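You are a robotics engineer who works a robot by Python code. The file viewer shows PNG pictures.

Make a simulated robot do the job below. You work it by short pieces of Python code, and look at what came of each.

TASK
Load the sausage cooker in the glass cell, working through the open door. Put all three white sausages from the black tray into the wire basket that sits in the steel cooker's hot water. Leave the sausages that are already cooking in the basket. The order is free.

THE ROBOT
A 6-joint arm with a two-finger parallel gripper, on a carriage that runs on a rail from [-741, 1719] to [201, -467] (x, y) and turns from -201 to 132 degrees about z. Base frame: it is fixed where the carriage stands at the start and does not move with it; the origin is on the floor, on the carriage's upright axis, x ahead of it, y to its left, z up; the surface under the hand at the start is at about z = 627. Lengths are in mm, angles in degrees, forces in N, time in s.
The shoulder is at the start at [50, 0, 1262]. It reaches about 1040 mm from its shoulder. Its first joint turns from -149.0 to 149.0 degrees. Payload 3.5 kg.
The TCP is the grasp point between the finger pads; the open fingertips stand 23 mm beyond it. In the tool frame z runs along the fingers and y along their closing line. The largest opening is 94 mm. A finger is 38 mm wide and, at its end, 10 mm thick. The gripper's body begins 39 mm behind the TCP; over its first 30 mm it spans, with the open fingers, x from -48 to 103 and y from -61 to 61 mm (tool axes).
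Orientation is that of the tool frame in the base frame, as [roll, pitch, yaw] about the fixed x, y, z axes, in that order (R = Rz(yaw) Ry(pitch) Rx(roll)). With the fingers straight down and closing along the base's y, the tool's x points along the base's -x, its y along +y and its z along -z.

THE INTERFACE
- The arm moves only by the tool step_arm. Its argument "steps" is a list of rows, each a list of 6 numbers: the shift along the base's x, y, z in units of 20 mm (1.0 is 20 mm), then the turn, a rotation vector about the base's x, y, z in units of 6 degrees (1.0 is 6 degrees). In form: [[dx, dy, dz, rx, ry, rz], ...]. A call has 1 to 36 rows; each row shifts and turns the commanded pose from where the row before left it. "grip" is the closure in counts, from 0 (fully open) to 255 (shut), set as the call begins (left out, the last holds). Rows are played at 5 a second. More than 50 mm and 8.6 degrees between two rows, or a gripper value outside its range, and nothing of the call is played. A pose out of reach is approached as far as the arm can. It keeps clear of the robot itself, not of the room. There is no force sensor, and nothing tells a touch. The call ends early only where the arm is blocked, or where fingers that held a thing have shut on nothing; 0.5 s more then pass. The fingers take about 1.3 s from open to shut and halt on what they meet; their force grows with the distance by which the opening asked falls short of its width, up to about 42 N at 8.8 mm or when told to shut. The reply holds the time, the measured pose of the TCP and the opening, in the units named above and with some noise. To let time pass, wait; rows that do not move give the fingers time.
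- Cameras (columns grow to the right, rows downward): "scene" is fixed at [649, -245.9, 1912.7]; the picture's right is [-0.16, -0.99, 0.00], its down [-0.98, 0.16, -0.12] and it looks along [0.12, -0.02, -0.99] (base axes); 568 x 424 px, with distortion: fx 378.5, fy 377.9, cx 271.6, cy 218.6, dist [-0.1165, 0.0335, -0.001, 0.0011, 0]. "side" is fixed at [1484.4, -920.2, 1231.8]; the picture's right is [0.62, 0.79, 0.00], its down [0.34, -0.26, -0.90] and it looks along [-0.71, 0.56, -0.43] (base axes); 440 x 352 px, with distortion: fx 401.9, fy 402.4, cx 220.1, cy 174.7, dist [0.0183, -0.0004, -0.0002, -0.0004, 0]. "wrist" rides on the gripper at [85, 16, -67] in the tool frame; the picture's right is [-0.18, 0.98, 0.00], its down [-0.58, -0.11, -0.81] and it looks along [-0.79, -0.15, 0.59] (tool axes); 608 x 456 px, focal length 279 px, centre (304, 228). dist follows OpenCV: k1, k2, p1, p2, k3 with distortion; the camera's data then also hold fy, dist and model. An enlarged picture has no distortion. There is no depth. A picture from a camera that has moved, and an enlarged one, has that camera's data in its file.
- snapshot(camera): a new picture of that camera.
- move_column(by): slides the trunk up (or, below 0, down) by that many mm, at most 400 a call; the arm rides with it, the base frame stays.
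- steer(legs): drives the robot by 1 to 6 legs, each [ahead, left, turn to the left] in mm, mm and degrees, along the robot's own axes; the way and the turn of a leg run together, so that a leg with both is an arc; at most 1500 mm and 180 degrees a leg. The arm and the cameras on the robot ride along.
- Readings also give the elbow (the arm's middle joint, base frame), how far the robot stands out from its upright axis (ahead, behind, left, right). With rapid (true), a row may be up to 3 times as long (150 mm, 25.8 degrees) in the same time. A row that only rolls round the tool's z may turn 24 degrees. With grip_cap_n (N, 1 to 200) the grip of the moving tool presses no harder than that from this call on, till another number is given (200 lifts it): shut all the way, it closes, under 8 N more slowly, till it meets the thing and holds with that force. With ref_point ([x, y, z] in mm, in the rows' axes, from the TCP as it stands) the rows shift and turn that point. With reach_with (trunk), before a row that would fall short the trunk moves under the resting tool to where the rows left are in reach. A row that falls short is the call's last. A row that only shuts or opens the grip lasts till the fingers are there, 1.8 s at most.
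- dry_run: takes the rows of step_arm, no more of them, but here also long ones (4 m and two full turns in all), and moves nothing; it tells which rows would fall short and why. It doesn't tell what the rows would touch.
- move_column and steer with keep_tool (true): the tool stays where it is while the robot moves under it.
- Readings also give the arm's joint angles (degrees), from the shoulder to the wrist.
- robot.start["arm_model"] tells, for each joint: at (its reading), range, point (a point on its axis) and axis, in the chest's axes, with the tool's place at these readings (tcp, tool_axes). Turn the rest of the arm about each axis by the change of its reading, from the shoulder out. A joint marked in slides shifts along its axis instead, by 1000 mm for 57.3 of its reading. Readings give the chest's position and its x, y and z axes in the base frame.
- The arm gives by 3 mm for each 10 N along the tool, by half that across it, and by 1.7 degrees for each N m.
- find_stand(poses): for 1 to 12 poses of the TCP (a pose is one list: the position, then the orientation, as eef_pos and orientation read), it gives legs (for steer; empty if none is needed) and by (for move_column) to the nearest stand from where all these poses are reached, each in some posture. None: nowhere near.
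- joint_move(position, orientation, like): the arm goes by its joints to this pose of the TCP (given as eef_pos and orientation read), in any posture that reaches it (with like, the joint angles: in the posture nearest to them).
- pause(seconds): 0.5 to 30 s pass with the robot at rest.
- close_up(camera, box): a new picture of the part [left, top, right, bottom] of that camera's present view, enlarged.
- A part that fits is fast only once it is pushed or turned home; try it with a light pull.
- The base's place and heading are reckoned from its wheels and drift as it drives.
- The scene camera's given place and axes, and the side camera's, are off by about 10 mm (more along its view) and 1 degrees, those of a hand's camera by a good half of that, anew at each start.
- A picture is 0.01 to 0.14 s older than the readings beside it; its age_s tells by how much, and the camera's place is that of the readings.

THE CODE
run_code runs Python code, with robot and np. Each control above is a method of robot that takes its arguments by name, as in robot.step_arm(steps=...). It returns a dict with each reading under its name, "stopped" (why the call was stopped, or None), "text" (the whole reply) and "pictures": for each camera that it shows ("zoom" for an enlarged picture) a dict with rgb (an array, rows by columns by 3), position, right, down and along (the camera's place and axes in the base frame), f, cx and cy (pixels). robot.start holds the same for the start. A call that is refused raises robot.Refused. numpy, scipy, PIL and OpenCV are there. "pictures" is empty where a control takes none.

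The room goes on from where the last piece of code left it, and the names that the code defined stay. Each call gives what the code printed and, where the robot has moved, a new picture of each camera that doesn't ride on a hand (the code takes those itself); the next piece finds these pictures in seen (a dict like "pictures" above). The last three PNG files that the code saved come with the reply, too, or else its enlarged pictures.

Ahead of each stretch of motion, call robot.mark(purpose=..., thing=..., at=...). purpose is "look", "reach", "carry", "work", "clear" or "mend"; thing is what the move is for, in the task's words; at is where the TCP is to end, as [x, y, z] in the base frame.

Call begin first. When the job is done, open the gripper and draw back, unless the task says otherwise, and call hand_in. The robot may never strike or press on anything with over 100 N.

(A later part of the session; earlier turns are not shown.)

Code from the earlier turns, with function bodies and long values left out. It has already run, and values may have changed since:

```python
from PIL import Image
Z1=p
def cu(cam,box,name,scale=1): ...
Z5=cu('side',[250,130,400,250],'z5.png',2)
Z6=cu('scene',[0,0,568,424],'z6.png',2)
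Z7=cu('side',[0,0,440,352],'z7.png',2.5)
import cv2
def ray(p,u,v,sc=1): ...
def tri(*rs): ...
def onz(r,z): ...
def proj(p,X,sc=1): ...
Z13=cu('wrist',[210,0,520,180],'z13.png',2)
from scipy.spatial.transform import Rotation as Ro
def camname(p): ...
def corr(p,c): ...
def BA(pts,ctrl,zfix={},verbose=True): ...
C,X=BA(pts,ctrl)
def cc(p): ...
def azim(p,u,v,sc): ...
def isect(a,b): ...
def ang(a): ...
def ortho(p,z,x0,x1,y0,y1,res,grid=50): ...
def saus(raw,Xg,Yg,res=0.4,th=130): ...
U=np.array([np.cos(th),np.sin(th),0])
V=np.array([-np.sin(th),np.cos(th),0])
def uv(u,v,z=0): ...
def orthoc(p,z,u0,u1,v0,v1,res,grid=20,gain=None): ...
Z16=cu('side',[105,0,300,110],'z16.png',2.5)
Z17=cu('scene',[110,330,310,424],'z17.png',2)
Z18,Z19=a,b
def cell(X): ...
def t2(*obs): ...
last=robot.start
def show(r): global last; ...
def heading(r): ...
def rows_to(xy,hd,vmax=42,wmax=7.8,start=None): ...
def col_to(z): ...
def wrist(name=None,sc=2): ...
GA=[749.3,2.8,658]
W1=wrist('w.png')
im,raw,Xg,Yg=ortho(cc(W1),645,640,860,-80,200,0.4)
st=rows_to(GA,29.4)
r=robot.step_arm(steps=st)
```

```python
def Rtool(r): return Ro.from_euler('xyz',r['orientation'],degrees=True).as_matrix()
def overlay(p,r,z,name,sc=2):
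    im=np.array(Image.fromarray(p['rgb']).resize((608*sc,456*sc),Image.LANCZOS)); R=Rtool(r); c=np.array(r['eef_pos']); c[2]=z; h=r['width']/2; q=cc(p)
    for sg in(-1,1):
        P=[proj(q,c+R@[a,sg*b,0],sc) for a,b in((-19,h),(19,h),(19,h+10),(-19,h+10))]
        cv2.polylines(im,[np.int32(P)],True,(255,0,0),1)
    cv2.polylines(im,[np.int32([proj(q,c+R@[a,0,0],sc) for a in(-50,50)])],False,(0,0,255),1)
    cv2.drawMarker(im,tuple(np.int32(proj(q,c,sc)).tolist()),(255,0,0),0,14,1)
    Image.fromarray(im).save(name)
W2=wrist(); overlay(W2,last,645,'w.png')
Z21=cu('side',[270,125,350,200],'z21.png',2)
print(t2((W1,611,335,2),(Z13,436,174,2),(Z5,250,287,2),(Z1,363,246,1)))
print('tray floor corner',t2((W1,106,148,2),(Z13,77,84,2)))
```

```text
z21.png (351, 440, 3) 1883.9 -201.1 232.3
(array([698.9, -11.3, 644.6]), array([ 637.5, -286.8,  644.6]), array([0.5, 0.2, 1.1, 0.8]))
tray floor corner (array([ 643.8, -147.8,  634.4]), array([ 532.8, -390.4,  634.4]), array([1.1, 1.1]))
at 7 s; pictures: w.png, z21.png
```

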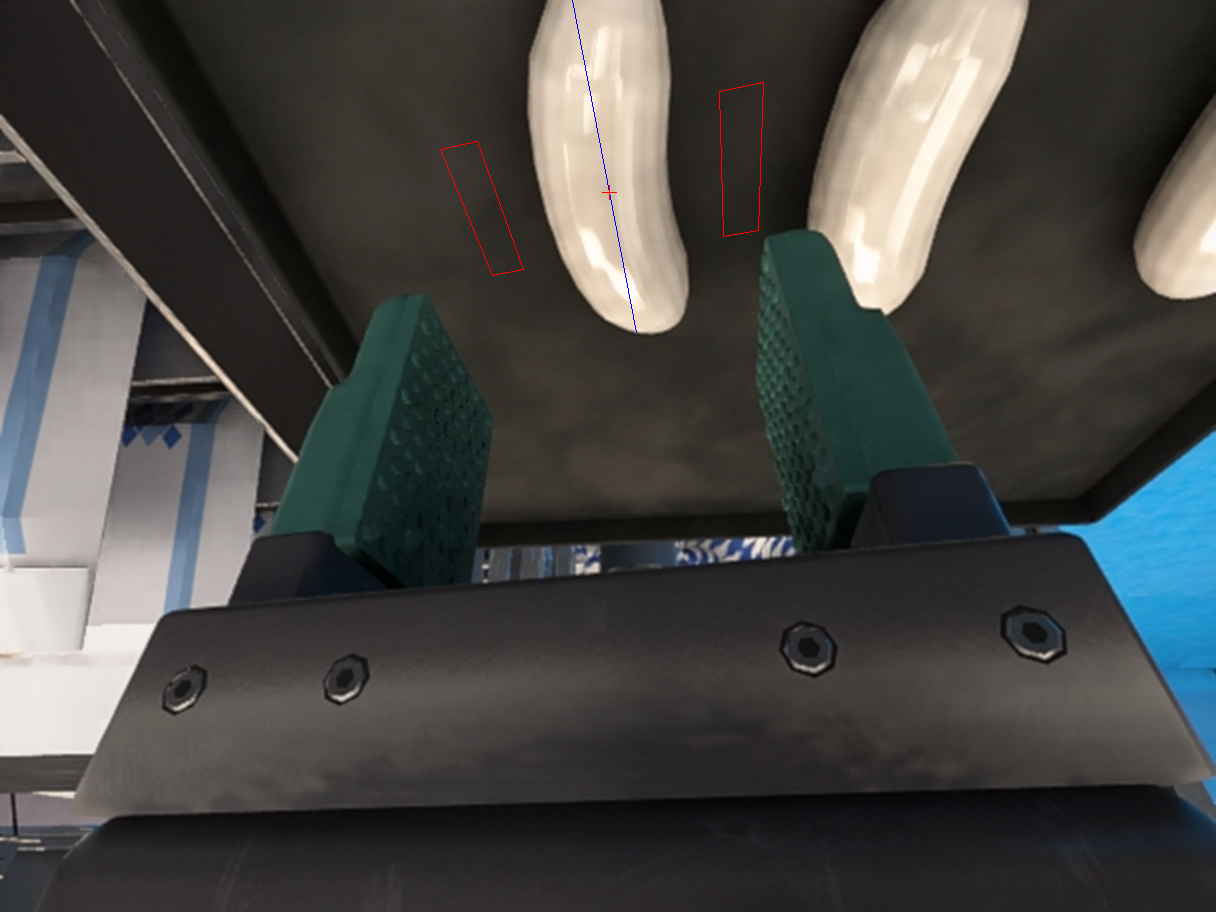

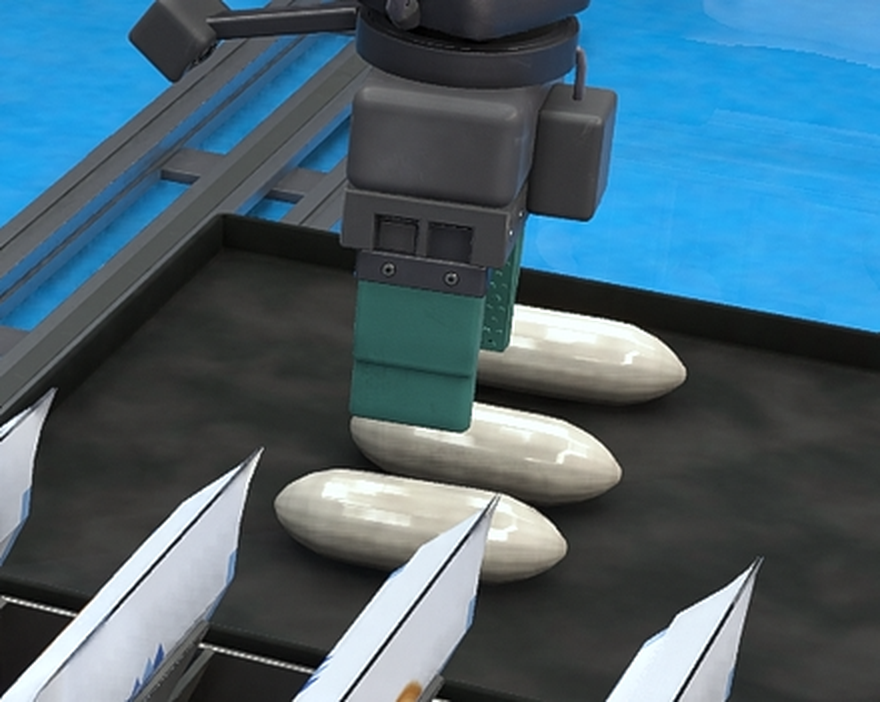

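```python
r=col_to(657.5)
if r['stopped'] is None and abs(r['eef_pos'][2]-657.5)<4:
    r=robot.step_arm(steps=[[0,0,0,0,0,0]],grip=255,grip_cap_n=10); show(r); print(r['text'])
W3=wrist('w.png',1); Z22=cu('side',[270,135,350,205],'z21.png',2)
```

```text
{'time_s': 8.3, 'eef_pos': [748.6, 4.3, 657.6], 'orientation': [-180.0, -0.3, -150.4], 'width': 59.9, 'joint angles': [-0.3, 0.0, 8.6, 8.6, -0.2, -90.2, -29.4], 'robot x, y, heading': [0.3, -0.6, 0.0], 'stopped': None}
{'time_s': 12.1, 'eef_pos': [748.5, 4.4, 657.7], 'orientation': [-180.0, -0.3, -150.4], 'width': 23.3, 'joint angles': [-0.3, 0.0, 8.6, 8.6, -0.1, -90.2, -29.4], 'robot x, y, heading': [0.3, -0.6, 0.0], 'stopped': None}
time_s: 12.1
eef_pos: [748.5, 4.4, 657.7]
orientation: [-180.0, -0.3, -150.4]
width: 23.3
joint angles: [-0.3, 0.0, 8.6, 8.6, -0.1, -90.2, -29.4]
elbow: [649.1, 4.4, 828.6]
joints allow a turn about the tool's z of: [200.0, -140.0]
trunk travel left (down, up): [-355.0, 615.0]
robot x, y, heading: [0.3, -0.6, 0.0]
stands out: [798.0, 936.0, 1960.0, 708.0]
chest position: [-0.3, 0.6, 829.6]
chest axes: [[1.0, 0.0, 0.0001], [0.0, 1.0, 0.0], [-0.0001, 0.0, 1.0]]
z21.png (351, 440, 3) 2016.4 -230.8 198.9
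at 12 s; pictures: scene, side, w.png, z21.png
```

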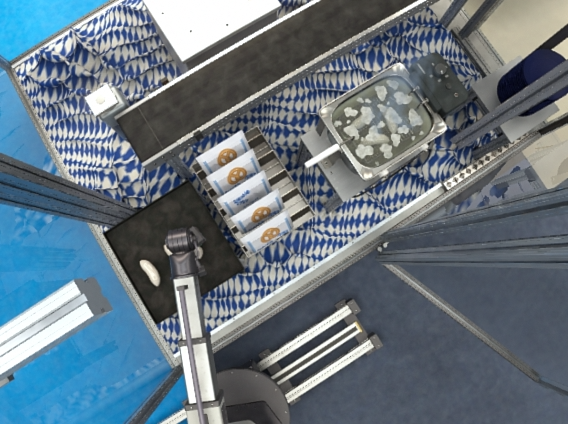

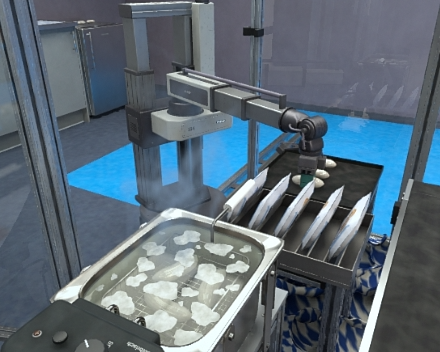

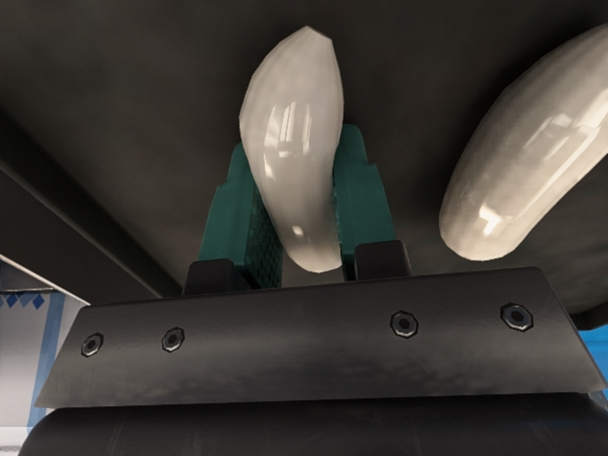

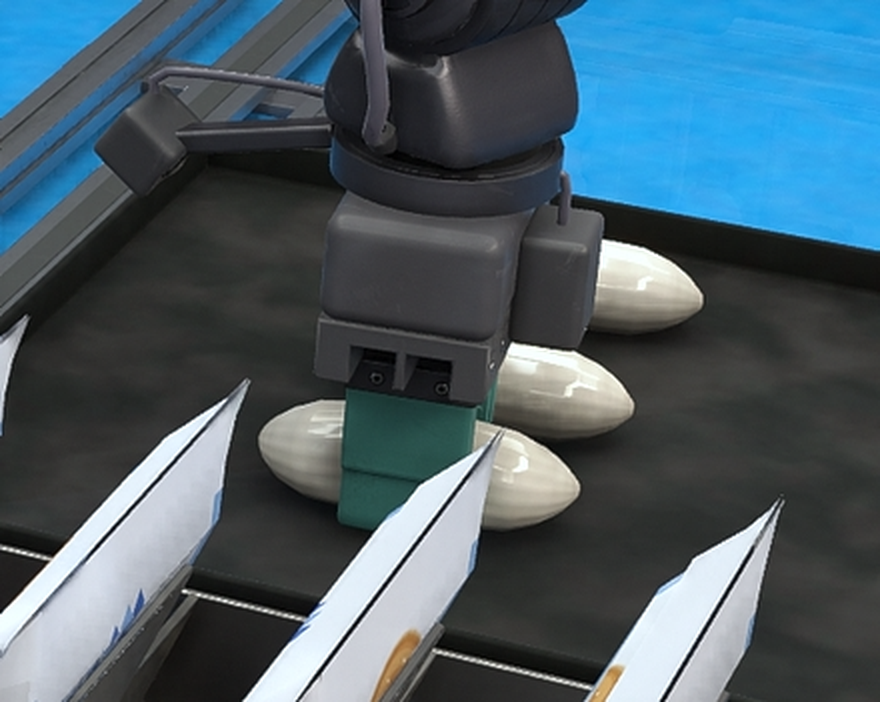

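```python
PB=uv(684,-969,818)
robot.mark(purpose='carry',thing='first white sausage to the wire basket',at=PB.tolist())
r=col_to(910)
W4=wrist('w.png',1)
held=lambda p: p['rgb'][60:200,265:320].min(-1).mean()
print(held(W3),held(W4))
if r['stopped'] is None and r['width']>18 and held(W4)>70:
    r=robot.steer(legs=[[193.6,-449.3,0]]); show(r); print(r['text'])
    W5=wrist('w.png',2)
    Z23=cu('side',[150,40,330,200],'z21.png',2)
```

```text
{'time_s': 14.5, 'eef_pos': [748.0, 3.0, 797.0], 'orientation': [-179.7, 0.1, -150.2], 'width': 19.3, 'joint angles': [-0.3, 0.0, 8.5, 8.5, -0.2, -89.7, -29.5], 'robot x, y, heading': [0.3, -0.6, 0.0], 'stopped': 'the held thing left the tool; the commanded pose is now the measured one'}
147.34285714285716 83.76194805194805
at 15 s; pictures: scene, side, w.png
```

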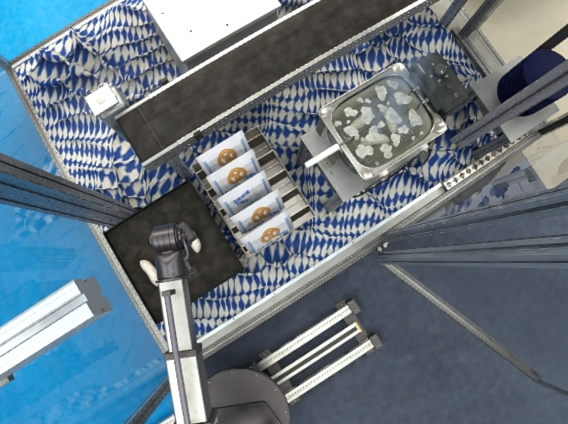

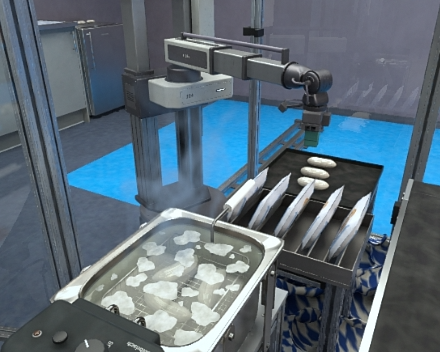

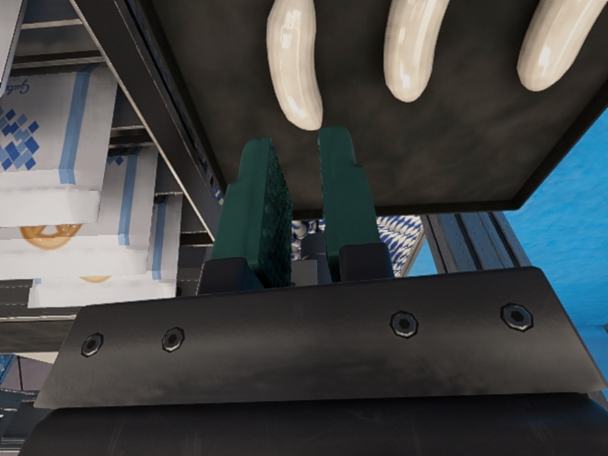

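```python
print(last['text'])
Z24=cu('side',[280,145,345,200],'z21.png',2)
Z25=cu('wrist',[220,0,460,160],'z25.png',2)
Image.fromarray(W3['rgb'][0:310,150:460]).resize((930,930),Image.LANCZOS).save('w3.png')
print('held near tip',t2((W3,311,30,1),(Z22,259,441,2)))
print('held far tip',t2((W3,335,268,1),(Z22,579,488,2)))
R=Ro.from_euler('xyz',[-180,-0.3,-150.4],degrees=True).as_matrix()
for a in(-19,19): print(proj(cc(Z22),np.array([748.5,4.4,657.7])+R@[a,-21.6,23],2))
```

```text
time_s: 14.5
eef_pos: [748.0, 3.0, 797.0]
orientation: [-179.7, 0.1, -150.2]
width: 19.3
joint angles: [-0.3, 0.0, 8.5, 8.5, -0.2, -89.7, -29.5]
elbow: [645.8, 2.8, 967.9]
trunk travel left (down, up): [-495.0, 475.0]
robot x, y, heading: [0.3, -0.6, 0.0]
stands out: [798.0, 936.0, 1960.0, 708.0]
chest position: [0.2, 0.0, 968.4]
chest axes: [[1.0, 0.0, -0.0001], [0.0, 1.0, 0.0], [0.0001, 0.0, 1.0]]
stopped: the held thing left the tool; the commanded pose is now the measured one
z21.png (351, 440, 3) 2567.1 -369.8 189.4
z25.png (456, 608, 3) 706.8 212.8 577.6
held near tip (array([697.8, -11.9, 644.8]), array([ 636.2, -286.9,  644.8]), array([1.1, 1.1]))
held far tip (array([790.3,  34.9, 651.3]), array([ 739.6, -280.6,  651.3]), array([2.1, 2.1]))
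[458.  549.4]
[338.3 527.9]
at 15 s; pictures: z21.png, z25.png, w3.png
```

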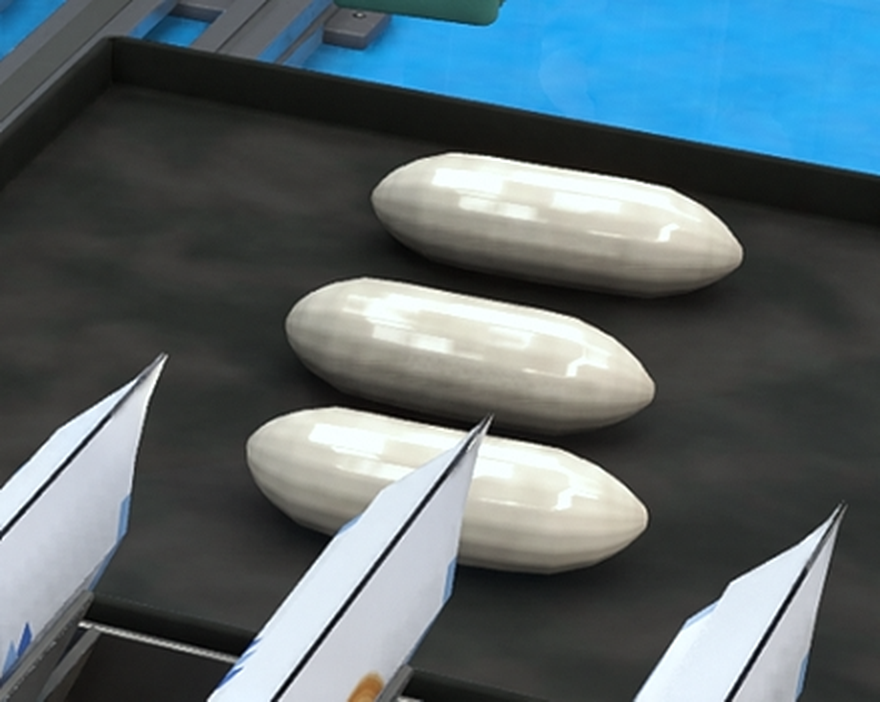

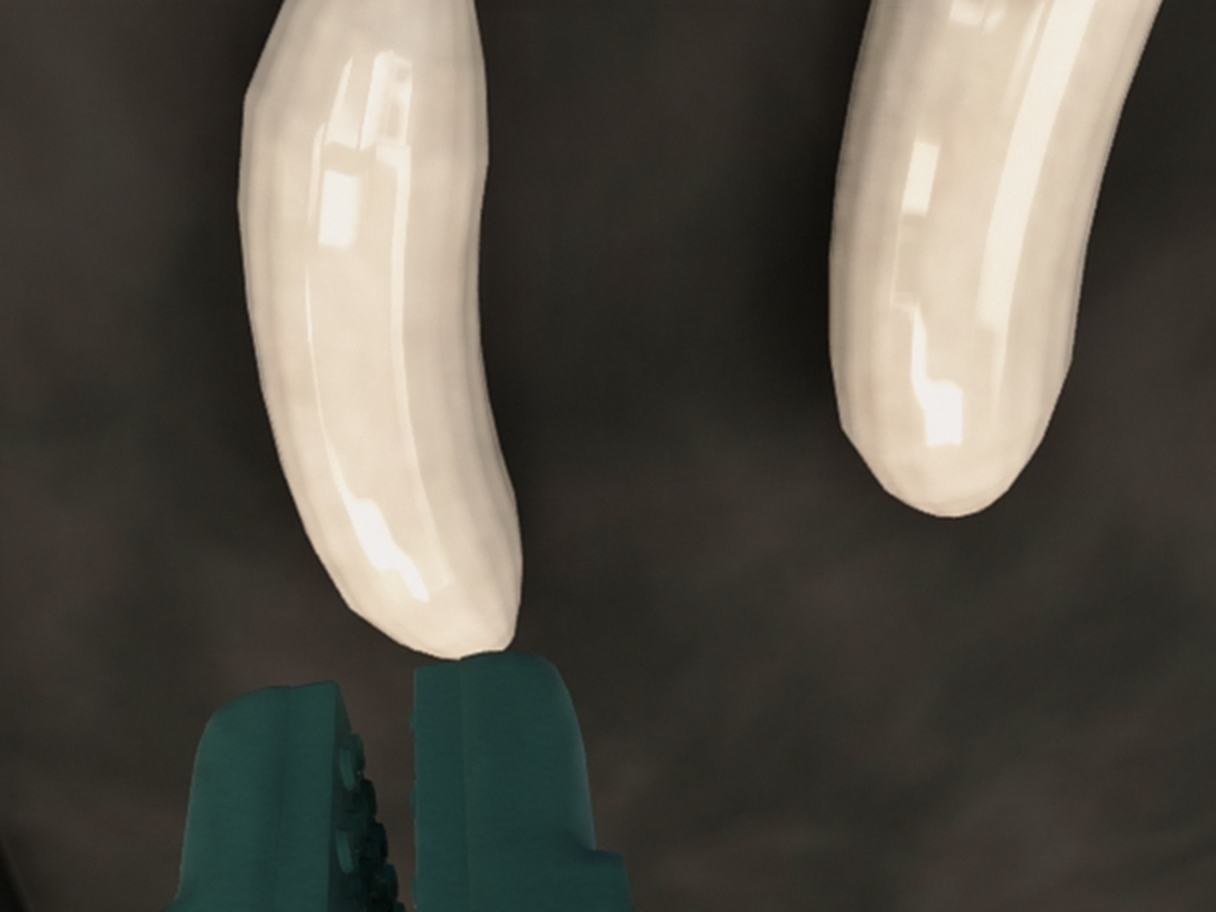

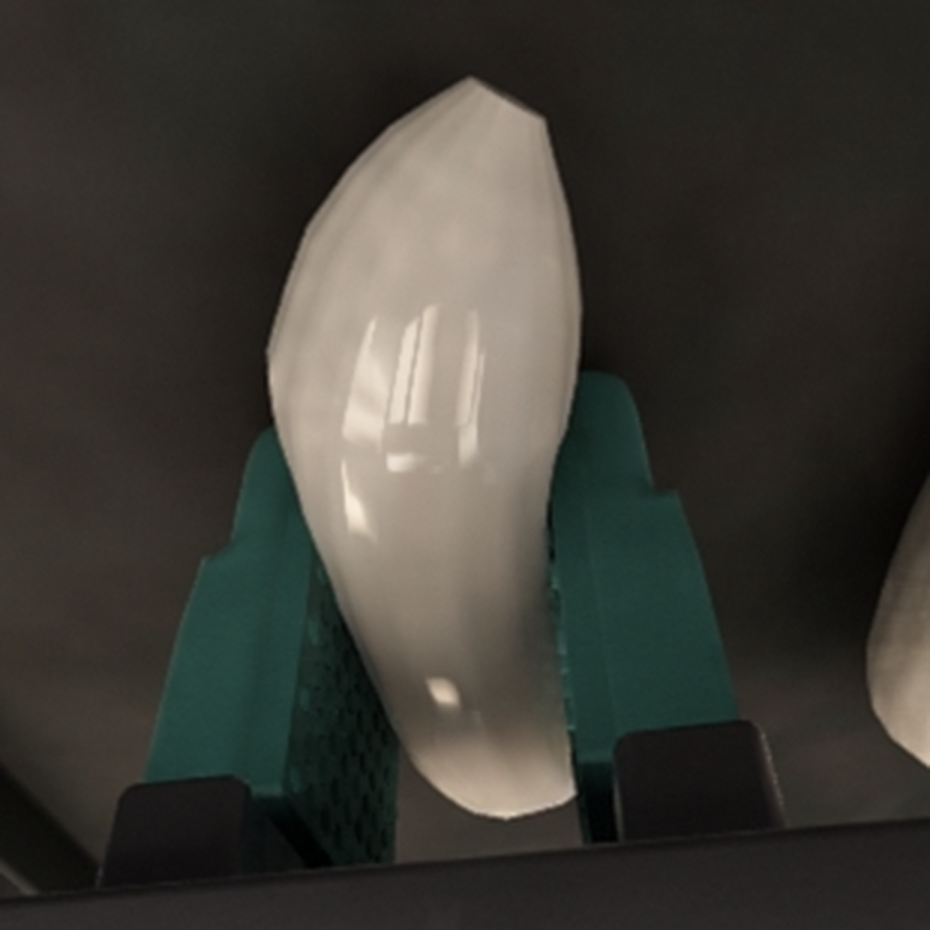

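```python
def bright(p,g=4,sc=2): return Image.fromarray(np.clip(p['rgb'].astype(float)*g,0,255).astype('uint8')).resize((p['rgb'].shape[1]*sc,p['rgb'].shape[0]*sc),Image.LANCZOS)
Z26=robot.close_up(camera='wrist',box=[470,165,570,240])['pictures']['zoom']
Z27=robot.close_up(camera='side',box=[340,140,414,198])['pictures']['zoom']
Z28=robot.close_up(camera='scene',box=[80,200,175,270])['pictures']['zoom']
im=Image.new('RGB',(1216,912)); im.paste(bright(Z26,3,1),(0,0)); im.paste(bright(Z27,3,1),(608,0)); im.paste(bright(Z28,3,1),(0,456)); im.save('a.png')
bright(W2,3,2).save('b.png')
Z29=robot.close_up(camera='scene',box=[130,205,230,290])['pictures']['zoom']
W4b=wrist()
ims=[ortho(cc(p),645,660,830,-70,120,0.4,grid=20)[0] for p in (Z29,W4b,Z24)]
Image.fromarray(np.hstack(ims)).save('o1.png')
print(onz(ray(cc(Z24),247,452,2),644.8),onz(ray(cc(Z24),648,518,2),646))
print(onz(ray(cc(Z21),275,505,2),644.8),onz(ray(cc(Z21),567,547,2),646))
```

```text
[715.8  -7.2 644.8] [803.8  41.2 646. ]
[698.5 -12.1 644.8] [784.   39.9 646. ]
at 15 s; pictures: a.png, b.png, o1.png
```

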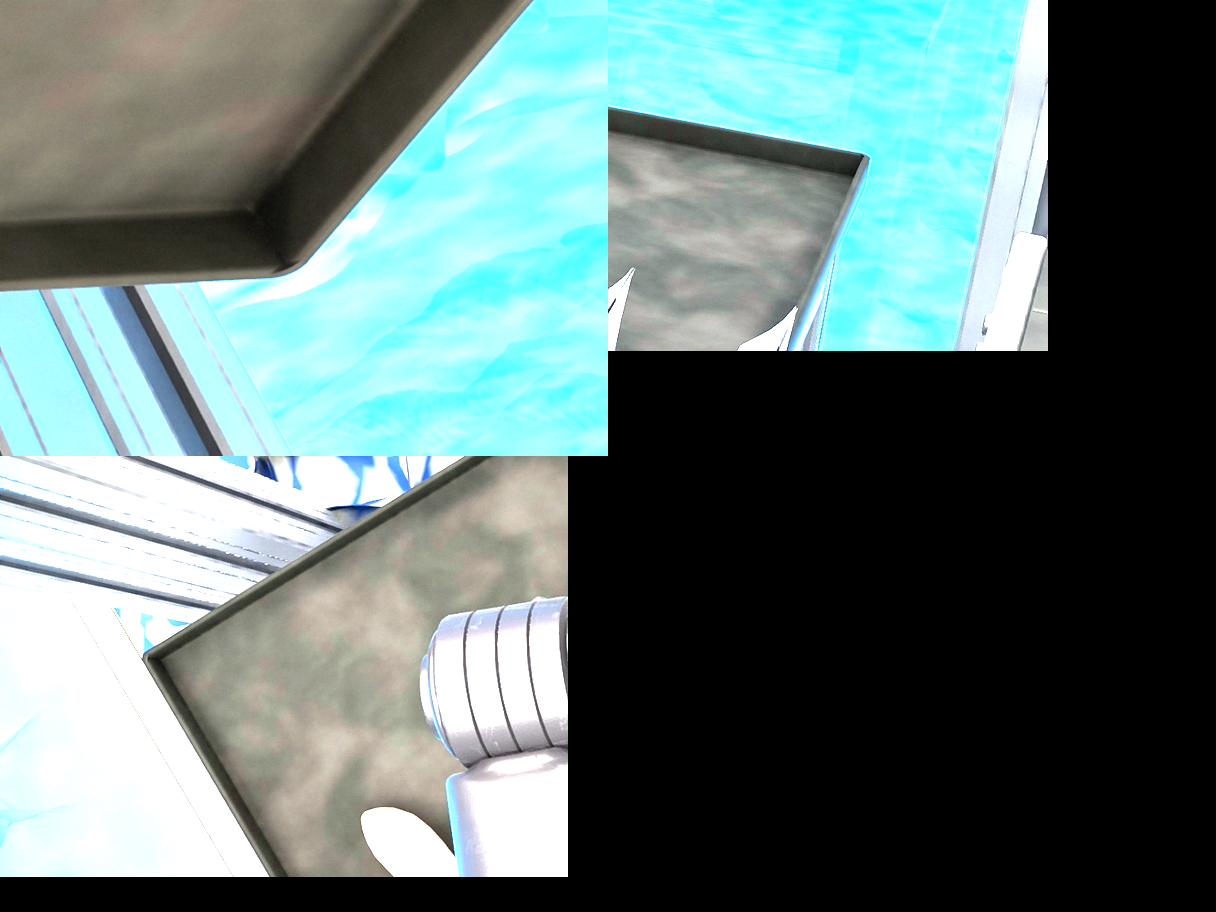

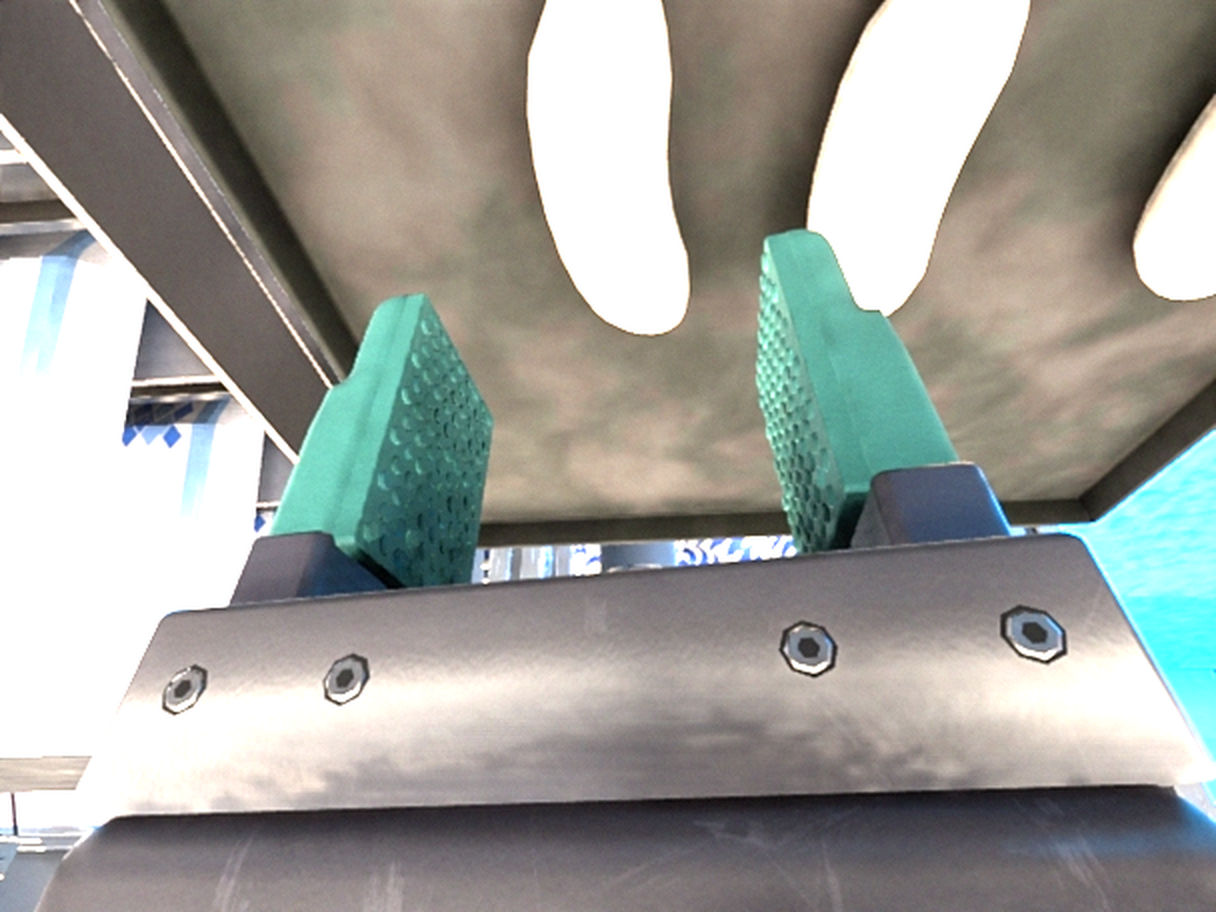

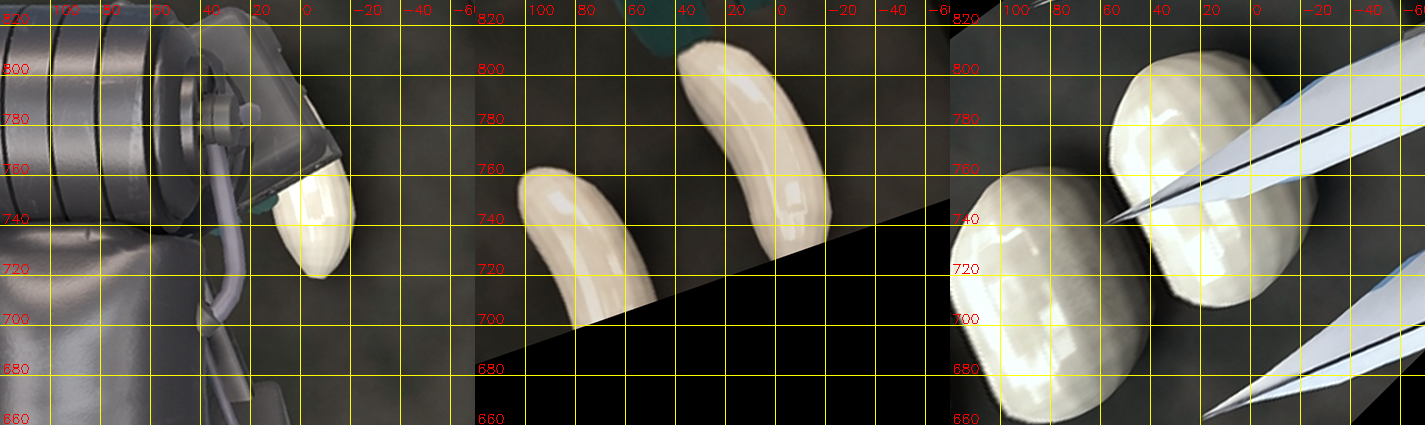

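```python
print('floor',t2((Z26,254,208,1),(Z28,162,659-456,1),(W2,1079,498,2),(W1,1168,503,2)))
print('rim inner',t2((Z26,289,266,1),(Z28,148,657-456,1),(Z27,864-608,157,1)))
# floor line of the left wall from the side camera
Xr=t2((Z26,289,266,1),(Z28,148,657-456,1),(Z27,864-608,157,1))[0]
for p,u,v,sc in((Z27,700-608,148,1),(Z27,840-608,174,1),(Z24,300,117,2),(Z24,113,83,2)):
    o,d=ray(cc(p),u,v,sc); t=((Xr-o)@V)/(d@V); print(cell(o+t*d))
# new pose by tips
n0,f0=np.array([699,-11.5]),np.array([784.8,38.]); n1,f1=np.array([718.5,-7.5]),np.array([806,38.5])
a0=np.arctan2(*(f0-n0)[::-1]); a1=np.arctan2(*(f1-n1)[::-1]); R2=Ro.from_euler('z',a1-a0).as_matrix()[:2,:2]
print((n1+f1)/2+R2@(np.array(GA[:2])-(n0+f0)/2),29.4+np.degrees(a1-a0))
```

```text
floor (array([829.9, 298.5, 633.3]), array([880.3, -54.1, 633.3]), array([0.8, 1.5, 0.6, 1.1]))
rim inner (array([830.4, 298.8, 649.3]), array([880.9, -54. , 649.3]), array([0.8, 0.9, 0.3]))
[790.1 -54.  635.9]
[869.8 -54.  636.3]
[590.7 -54.  636.1]
[532.3 -54.  635.6]
[769.2   4.8] 27.149906756227793
at 15 s; pictures: none, as the robot has not moved
```

```python
def hull(c,ang_,views,s=0):
    a=np.array([np.cos(np.radians(ang_)),np.sin(np.radians(ang_)),0]); b=np.array([-a[1],a[0],0])
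    ts=np.arange(-30,30,0.15); zs=np.arange(680,620,-0.15); Tg,Zg=np.meshgrid(ts,zs)
    P=np.array([c[0],c[1],0])+s*a+Tg[...,None]*b+Zg[...,None]*np.array([0,0,1.]); acc=np.zeros(Tg.shape); 
    for p in views:
        p=cc(p); Q=P-p['position']; dz=Q@p['along']; u=p['f']*(Q@p['right'])/dz+p['cx']; v=p['f']*(Q@p['down'])/dz+p['cy']
        g=cv2.remap(np.ascontiguousarray(p['rgb'][...,0]),u.astype('f'),v.astype('f'),cv2.INTER_LINEAR,borderValue=255)
        acc+=g>95
    m=(acc==len(views)).astype('uint8'); n,L=cv2.connectedComponents(m); m=L==L[200,200]
    print(s,'t',Tg[m].min().round(1),Tg[m].max().round(1),'z',Zg[m].min().round(1),Zg[m].max().round(1))
    dt=cv2.distanceTransform(m.astype('uint8'),cv2.DIST_L2,5); i=np.unravel_index(dt.argmax(),dt.shape); print('  incircle',Tg[i].round(1),Zg[i].round(1),dt.max()*0.15)
    im=np.dstack([(acc/len(views))**2*255]*3).astype('uint8')
    for z in range(630,680,10): r=int((680-z)/0.15); cv2.line(im,(0,r),(400,r),(255,0,0),1); cv2.putText(im,str(z),(0,r),0,0.4,(255,255,0))
    return im
Image.fromarray(np.vstack([np.hstack([hull((720.6,70.5),23.8,[Z1,Z13,Z24,W2,W3,W4],s) for s in(-20,0,20)]),np.hstack([hull((680.4,156.5),27,[Z1,Z13,Z24,W1,W4],s) for s in(-20,0,20)])])).save('a.png')
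```

```text
-20 t -18.8 15.6 z 631.0 676.1
  incircle 2.4 653.6 11.727679
0 t -19.7 12.9 z 632.2 676.0
  incircle 0.6 654.2 11.992559
20 t -8.1 15.7 z 631.6 668.9
  incircle 4.0 650.8 11.85
-20 t -23.4 22.3 z 628.3 676.9
  incircle -5.4 655.3 12.9423275
0 t -22.8 19.8 z 629.3 676.7
  incircle -5.0 654.8 13.001863
20 t -18.9 15.7 z 631.1 670.6
  incircle -5.9 655.3 13.001863
at 15 s; pictures: a.png
```

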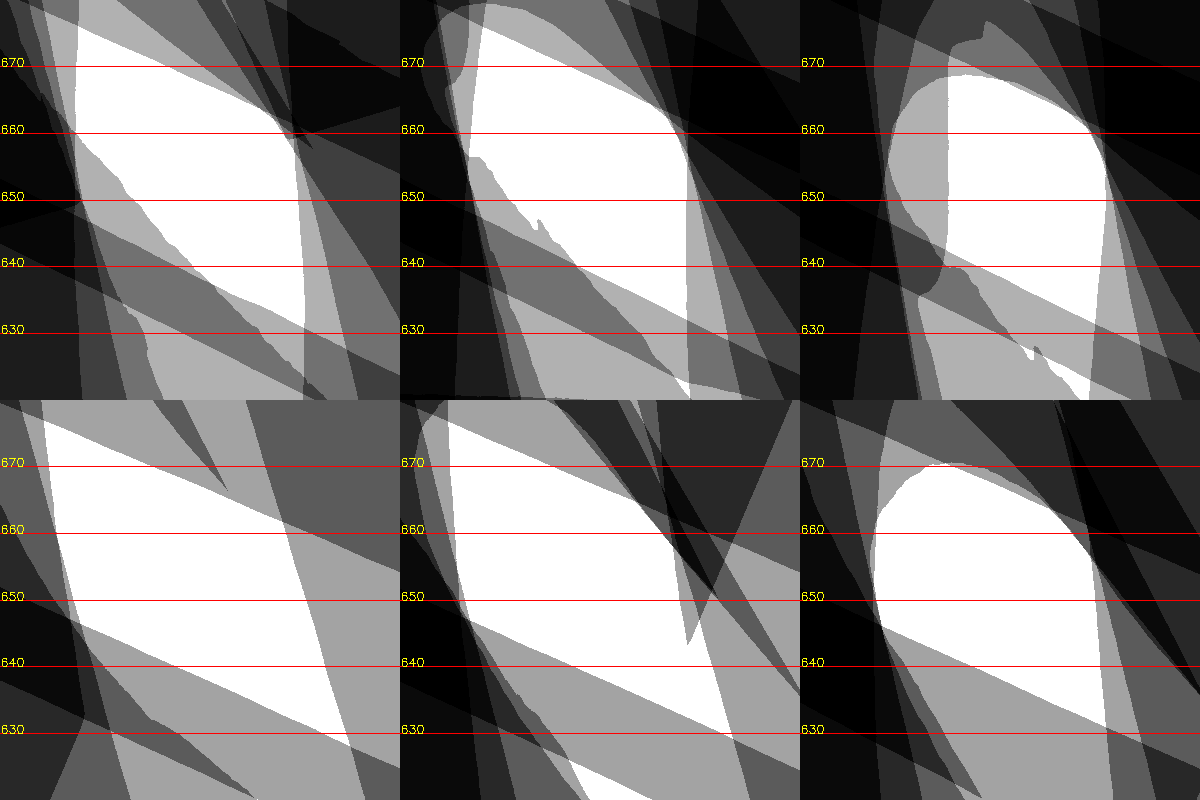

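```python
s=robot.snapshot(camera='wrist'); print(s['text'], {k:v for k,v in s.items() if k not in('pictures','text')})
print(W3['age_s'],W4['age_s'],W3['position'],W4['position'],W4b['position'])
Image.fromarray(np.hstack([p['rgb'][0:310,170:430] for p in(W3,W4,s['pictures']['wrist'])])).resize((1560,620),Image.LANCZOS).save('a.png')
Image.fromarray(Z22['rgb'][150:300,110:310]).resize((1200,900),Image.LANCZOS).save('b.png')
```

```text
taken {'stopped': None, 'taken': ''}
0.087 0.088 [667.6 -24.  725.7] [667.9 -25.6 864.1] [667.4 -25.7 864.2]
at 15 s; pictures: a.png, b.png
```

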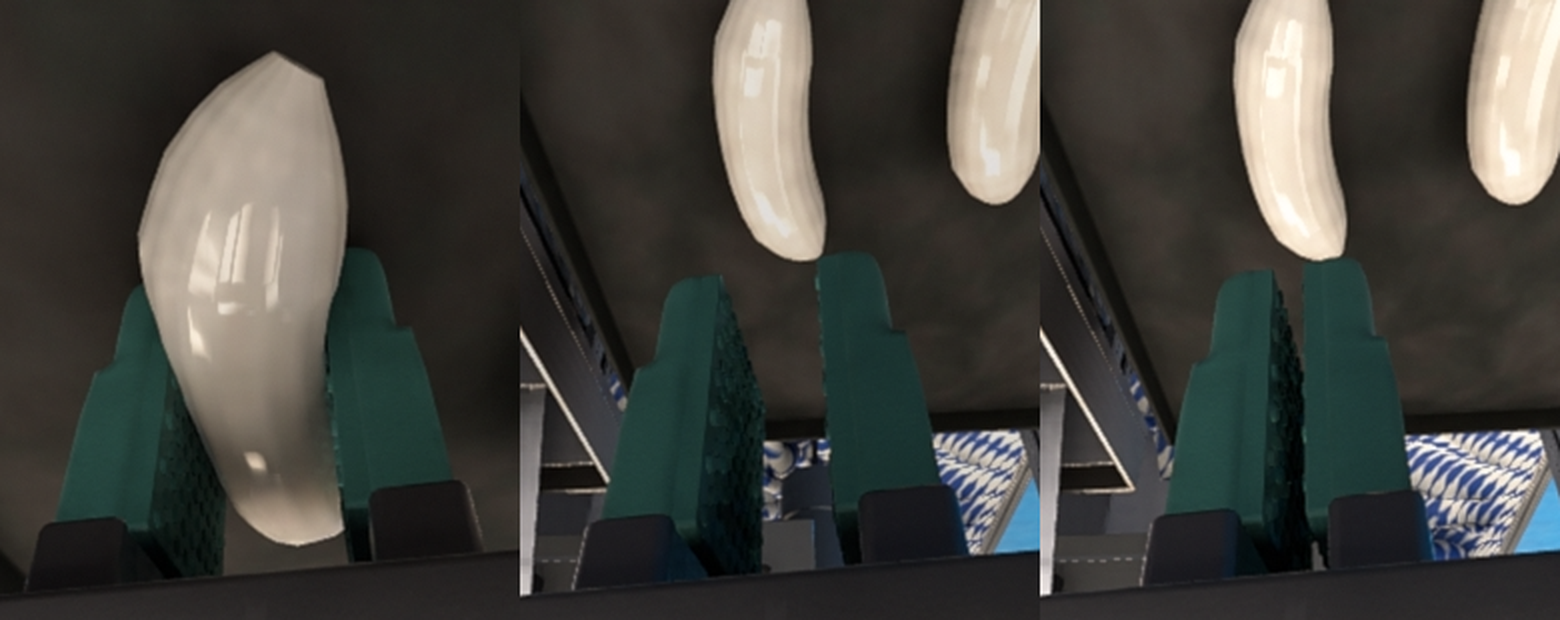

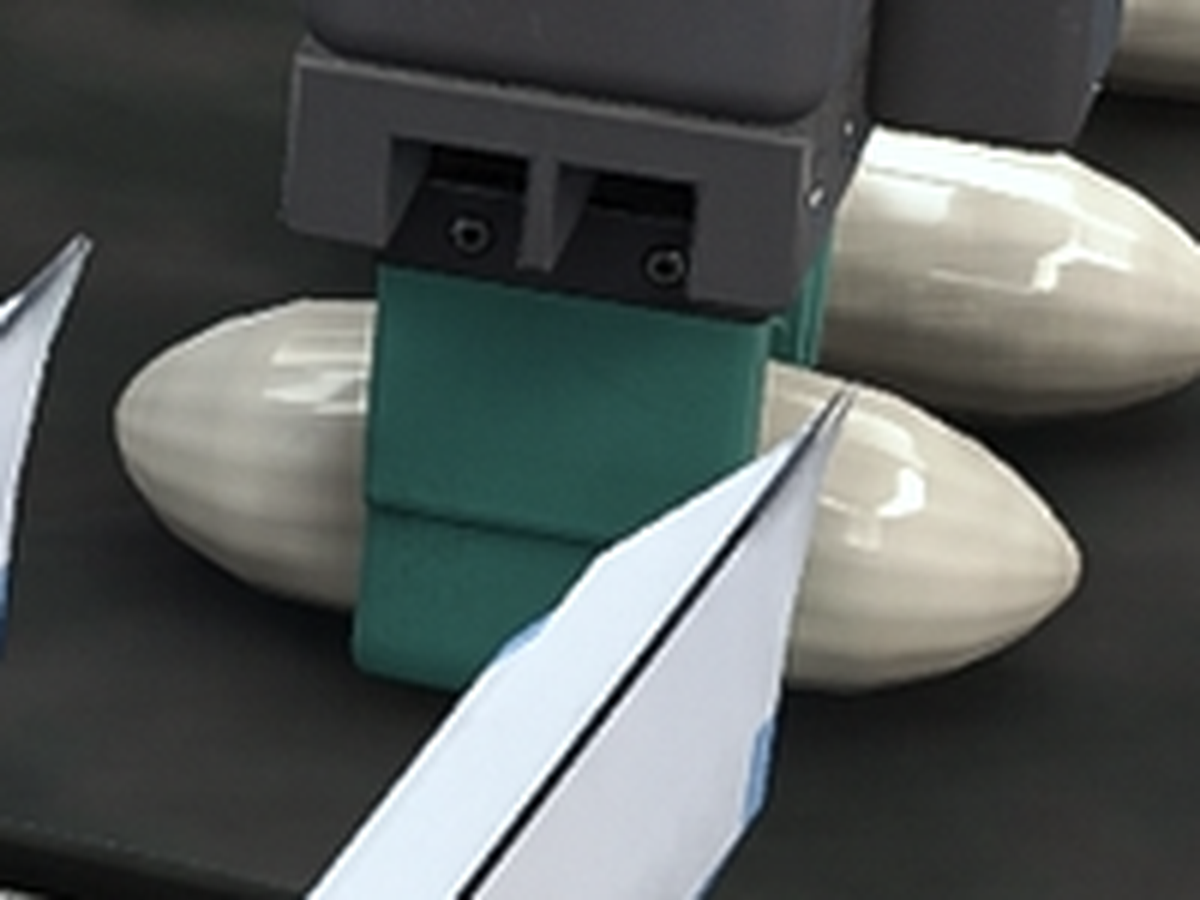

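```python
def go(xy,hd,grip=None,**kw):
    for i in range(3):
        st=rows_to(xy,hd,**{k:v for k,v in kw.items() if k in('vmax','wmax')})
        a={k:v for k,v in kw.items() if k=='grip_cap_n'}
        if grip is not None: a['grip']=grip
        r=robot.step_arm(steps=st,**a); show(r)
        e=np.linalg.norm(np.array(r['eef_pos'][:2])-xy[:2])
        if e<5 and abs(heading(r)-hd)<3: return True
        print(r['text']); return False
GA=[767.0,4.7,658.5]
robot.mark(purpose='mend',thing='first white sausage, slipped back onto the black tray',at=GA)
if go(GA,27.3,grip=92,grip_cap_n=200):
    print(last['width'])
    if last['width']>52:
        r=col_to(658.5)
        W6=wrist(); overlay(W6,last,651,'w.png')
```

```text
{'time_s': 16.6, 'eef_pos': [766.4, 5.0, 797.3], 'orientation': [-179.7, 0.0, -152.9], 'width': 59.8, 'joint angles': [-0.5, 0.0, 9.1, 9.1, -0.2, -89.8, -26.7], 'robot x, y, heading': [0.3, -0.6, 0.0], 'stopped': None}
59.8
{'time_s': 18.6, 'eef_pos': [767.0, 6.2, 658.0], 'orientation': [-179.7, 0.0, -152.9], 'width': 59.8, 'joint angles': [-0.5, 0.0, 9.1, 9.1, -0.2, -89.8, -26.7], 'robot x, y, heading': [0.3, -0.6, 0.0], 'stopped': None}
at 19 s; pictures: scene, side, w.png
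```

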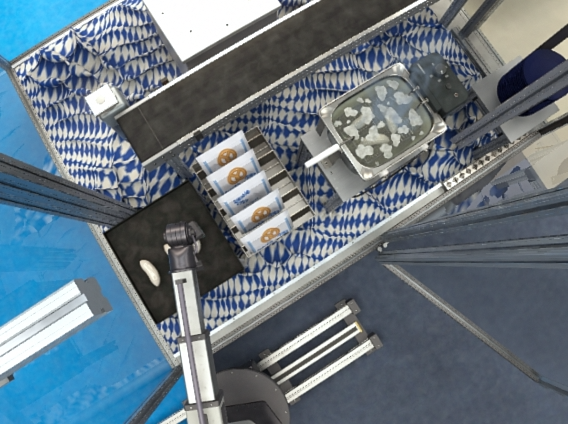

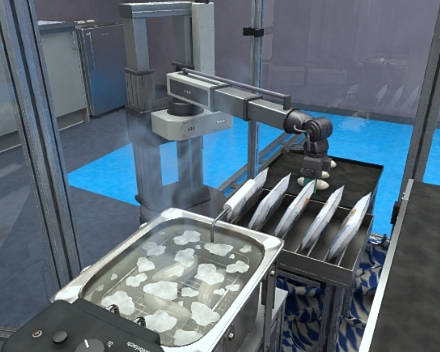

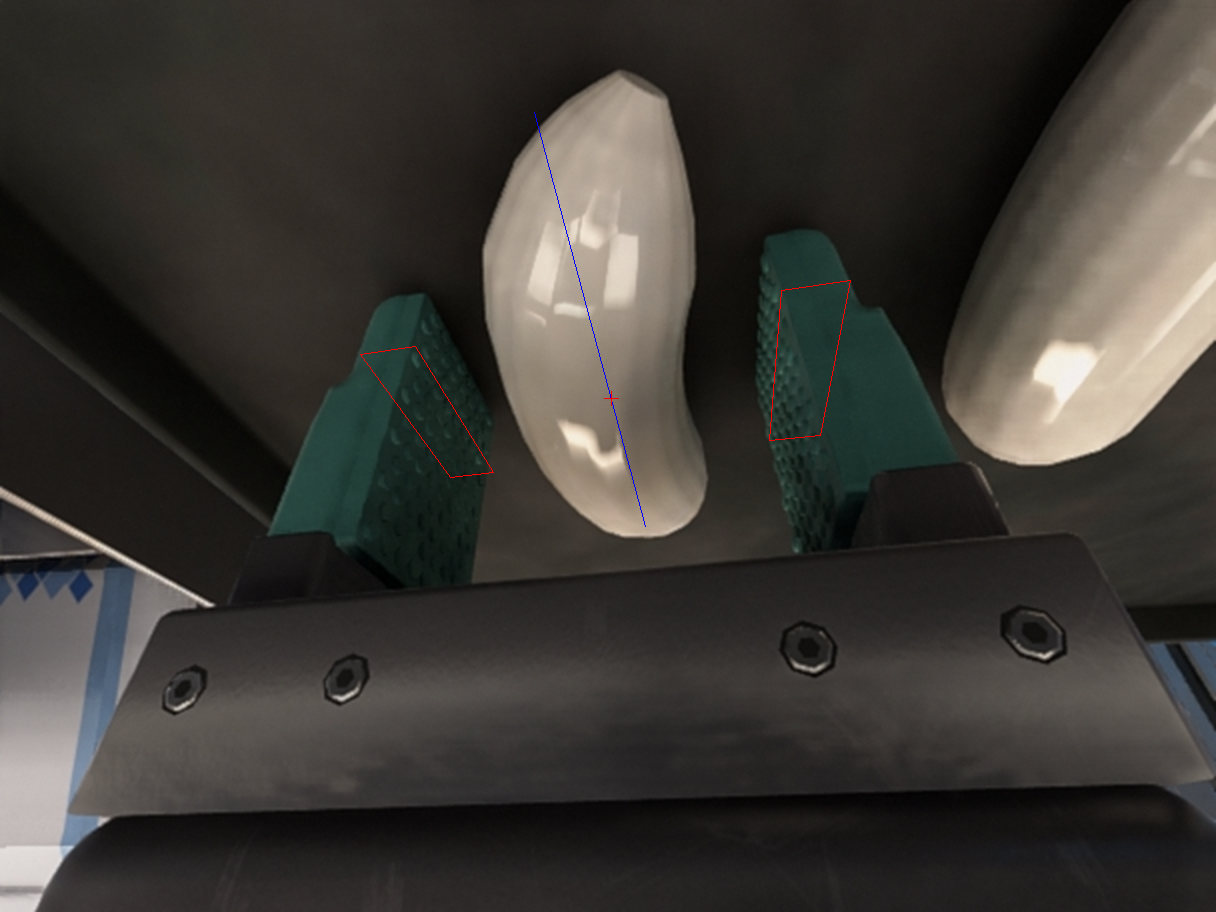

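```python
Z30=robot.close_up(camera='side',box=[278,148,352,206])['pictures']['zoom']
r=robot.step_arm(steps=[[0,0,0,0,0,0]],grip=209); show(r)
W7=wrist('w.png',2); Z31=robot.close_up(camera='side',box=[278,148,352,206])['pictures']['zoom']
Image.fromarray(np.hstack([Z30['rgb'],Z31['rgb']])).resize((1760,702),Image.LANCZOS).save('a.png')
```

```text
{'time_s': 19.7, 'eef_pos': [767.3, 4.4, 660.1], 'orientation': [-179.7, 0.1, -152.9], 'width': 19.6, 'joint angles': [-0.5, 0.0, 9.1, 9.1, -0.2, -89.8, -26.7], 'robot x, y, heading': [0.3, -0.6, 0.0], 'stopped': None}
at 20 s; pictures: scene, side, w.png, a.png
```

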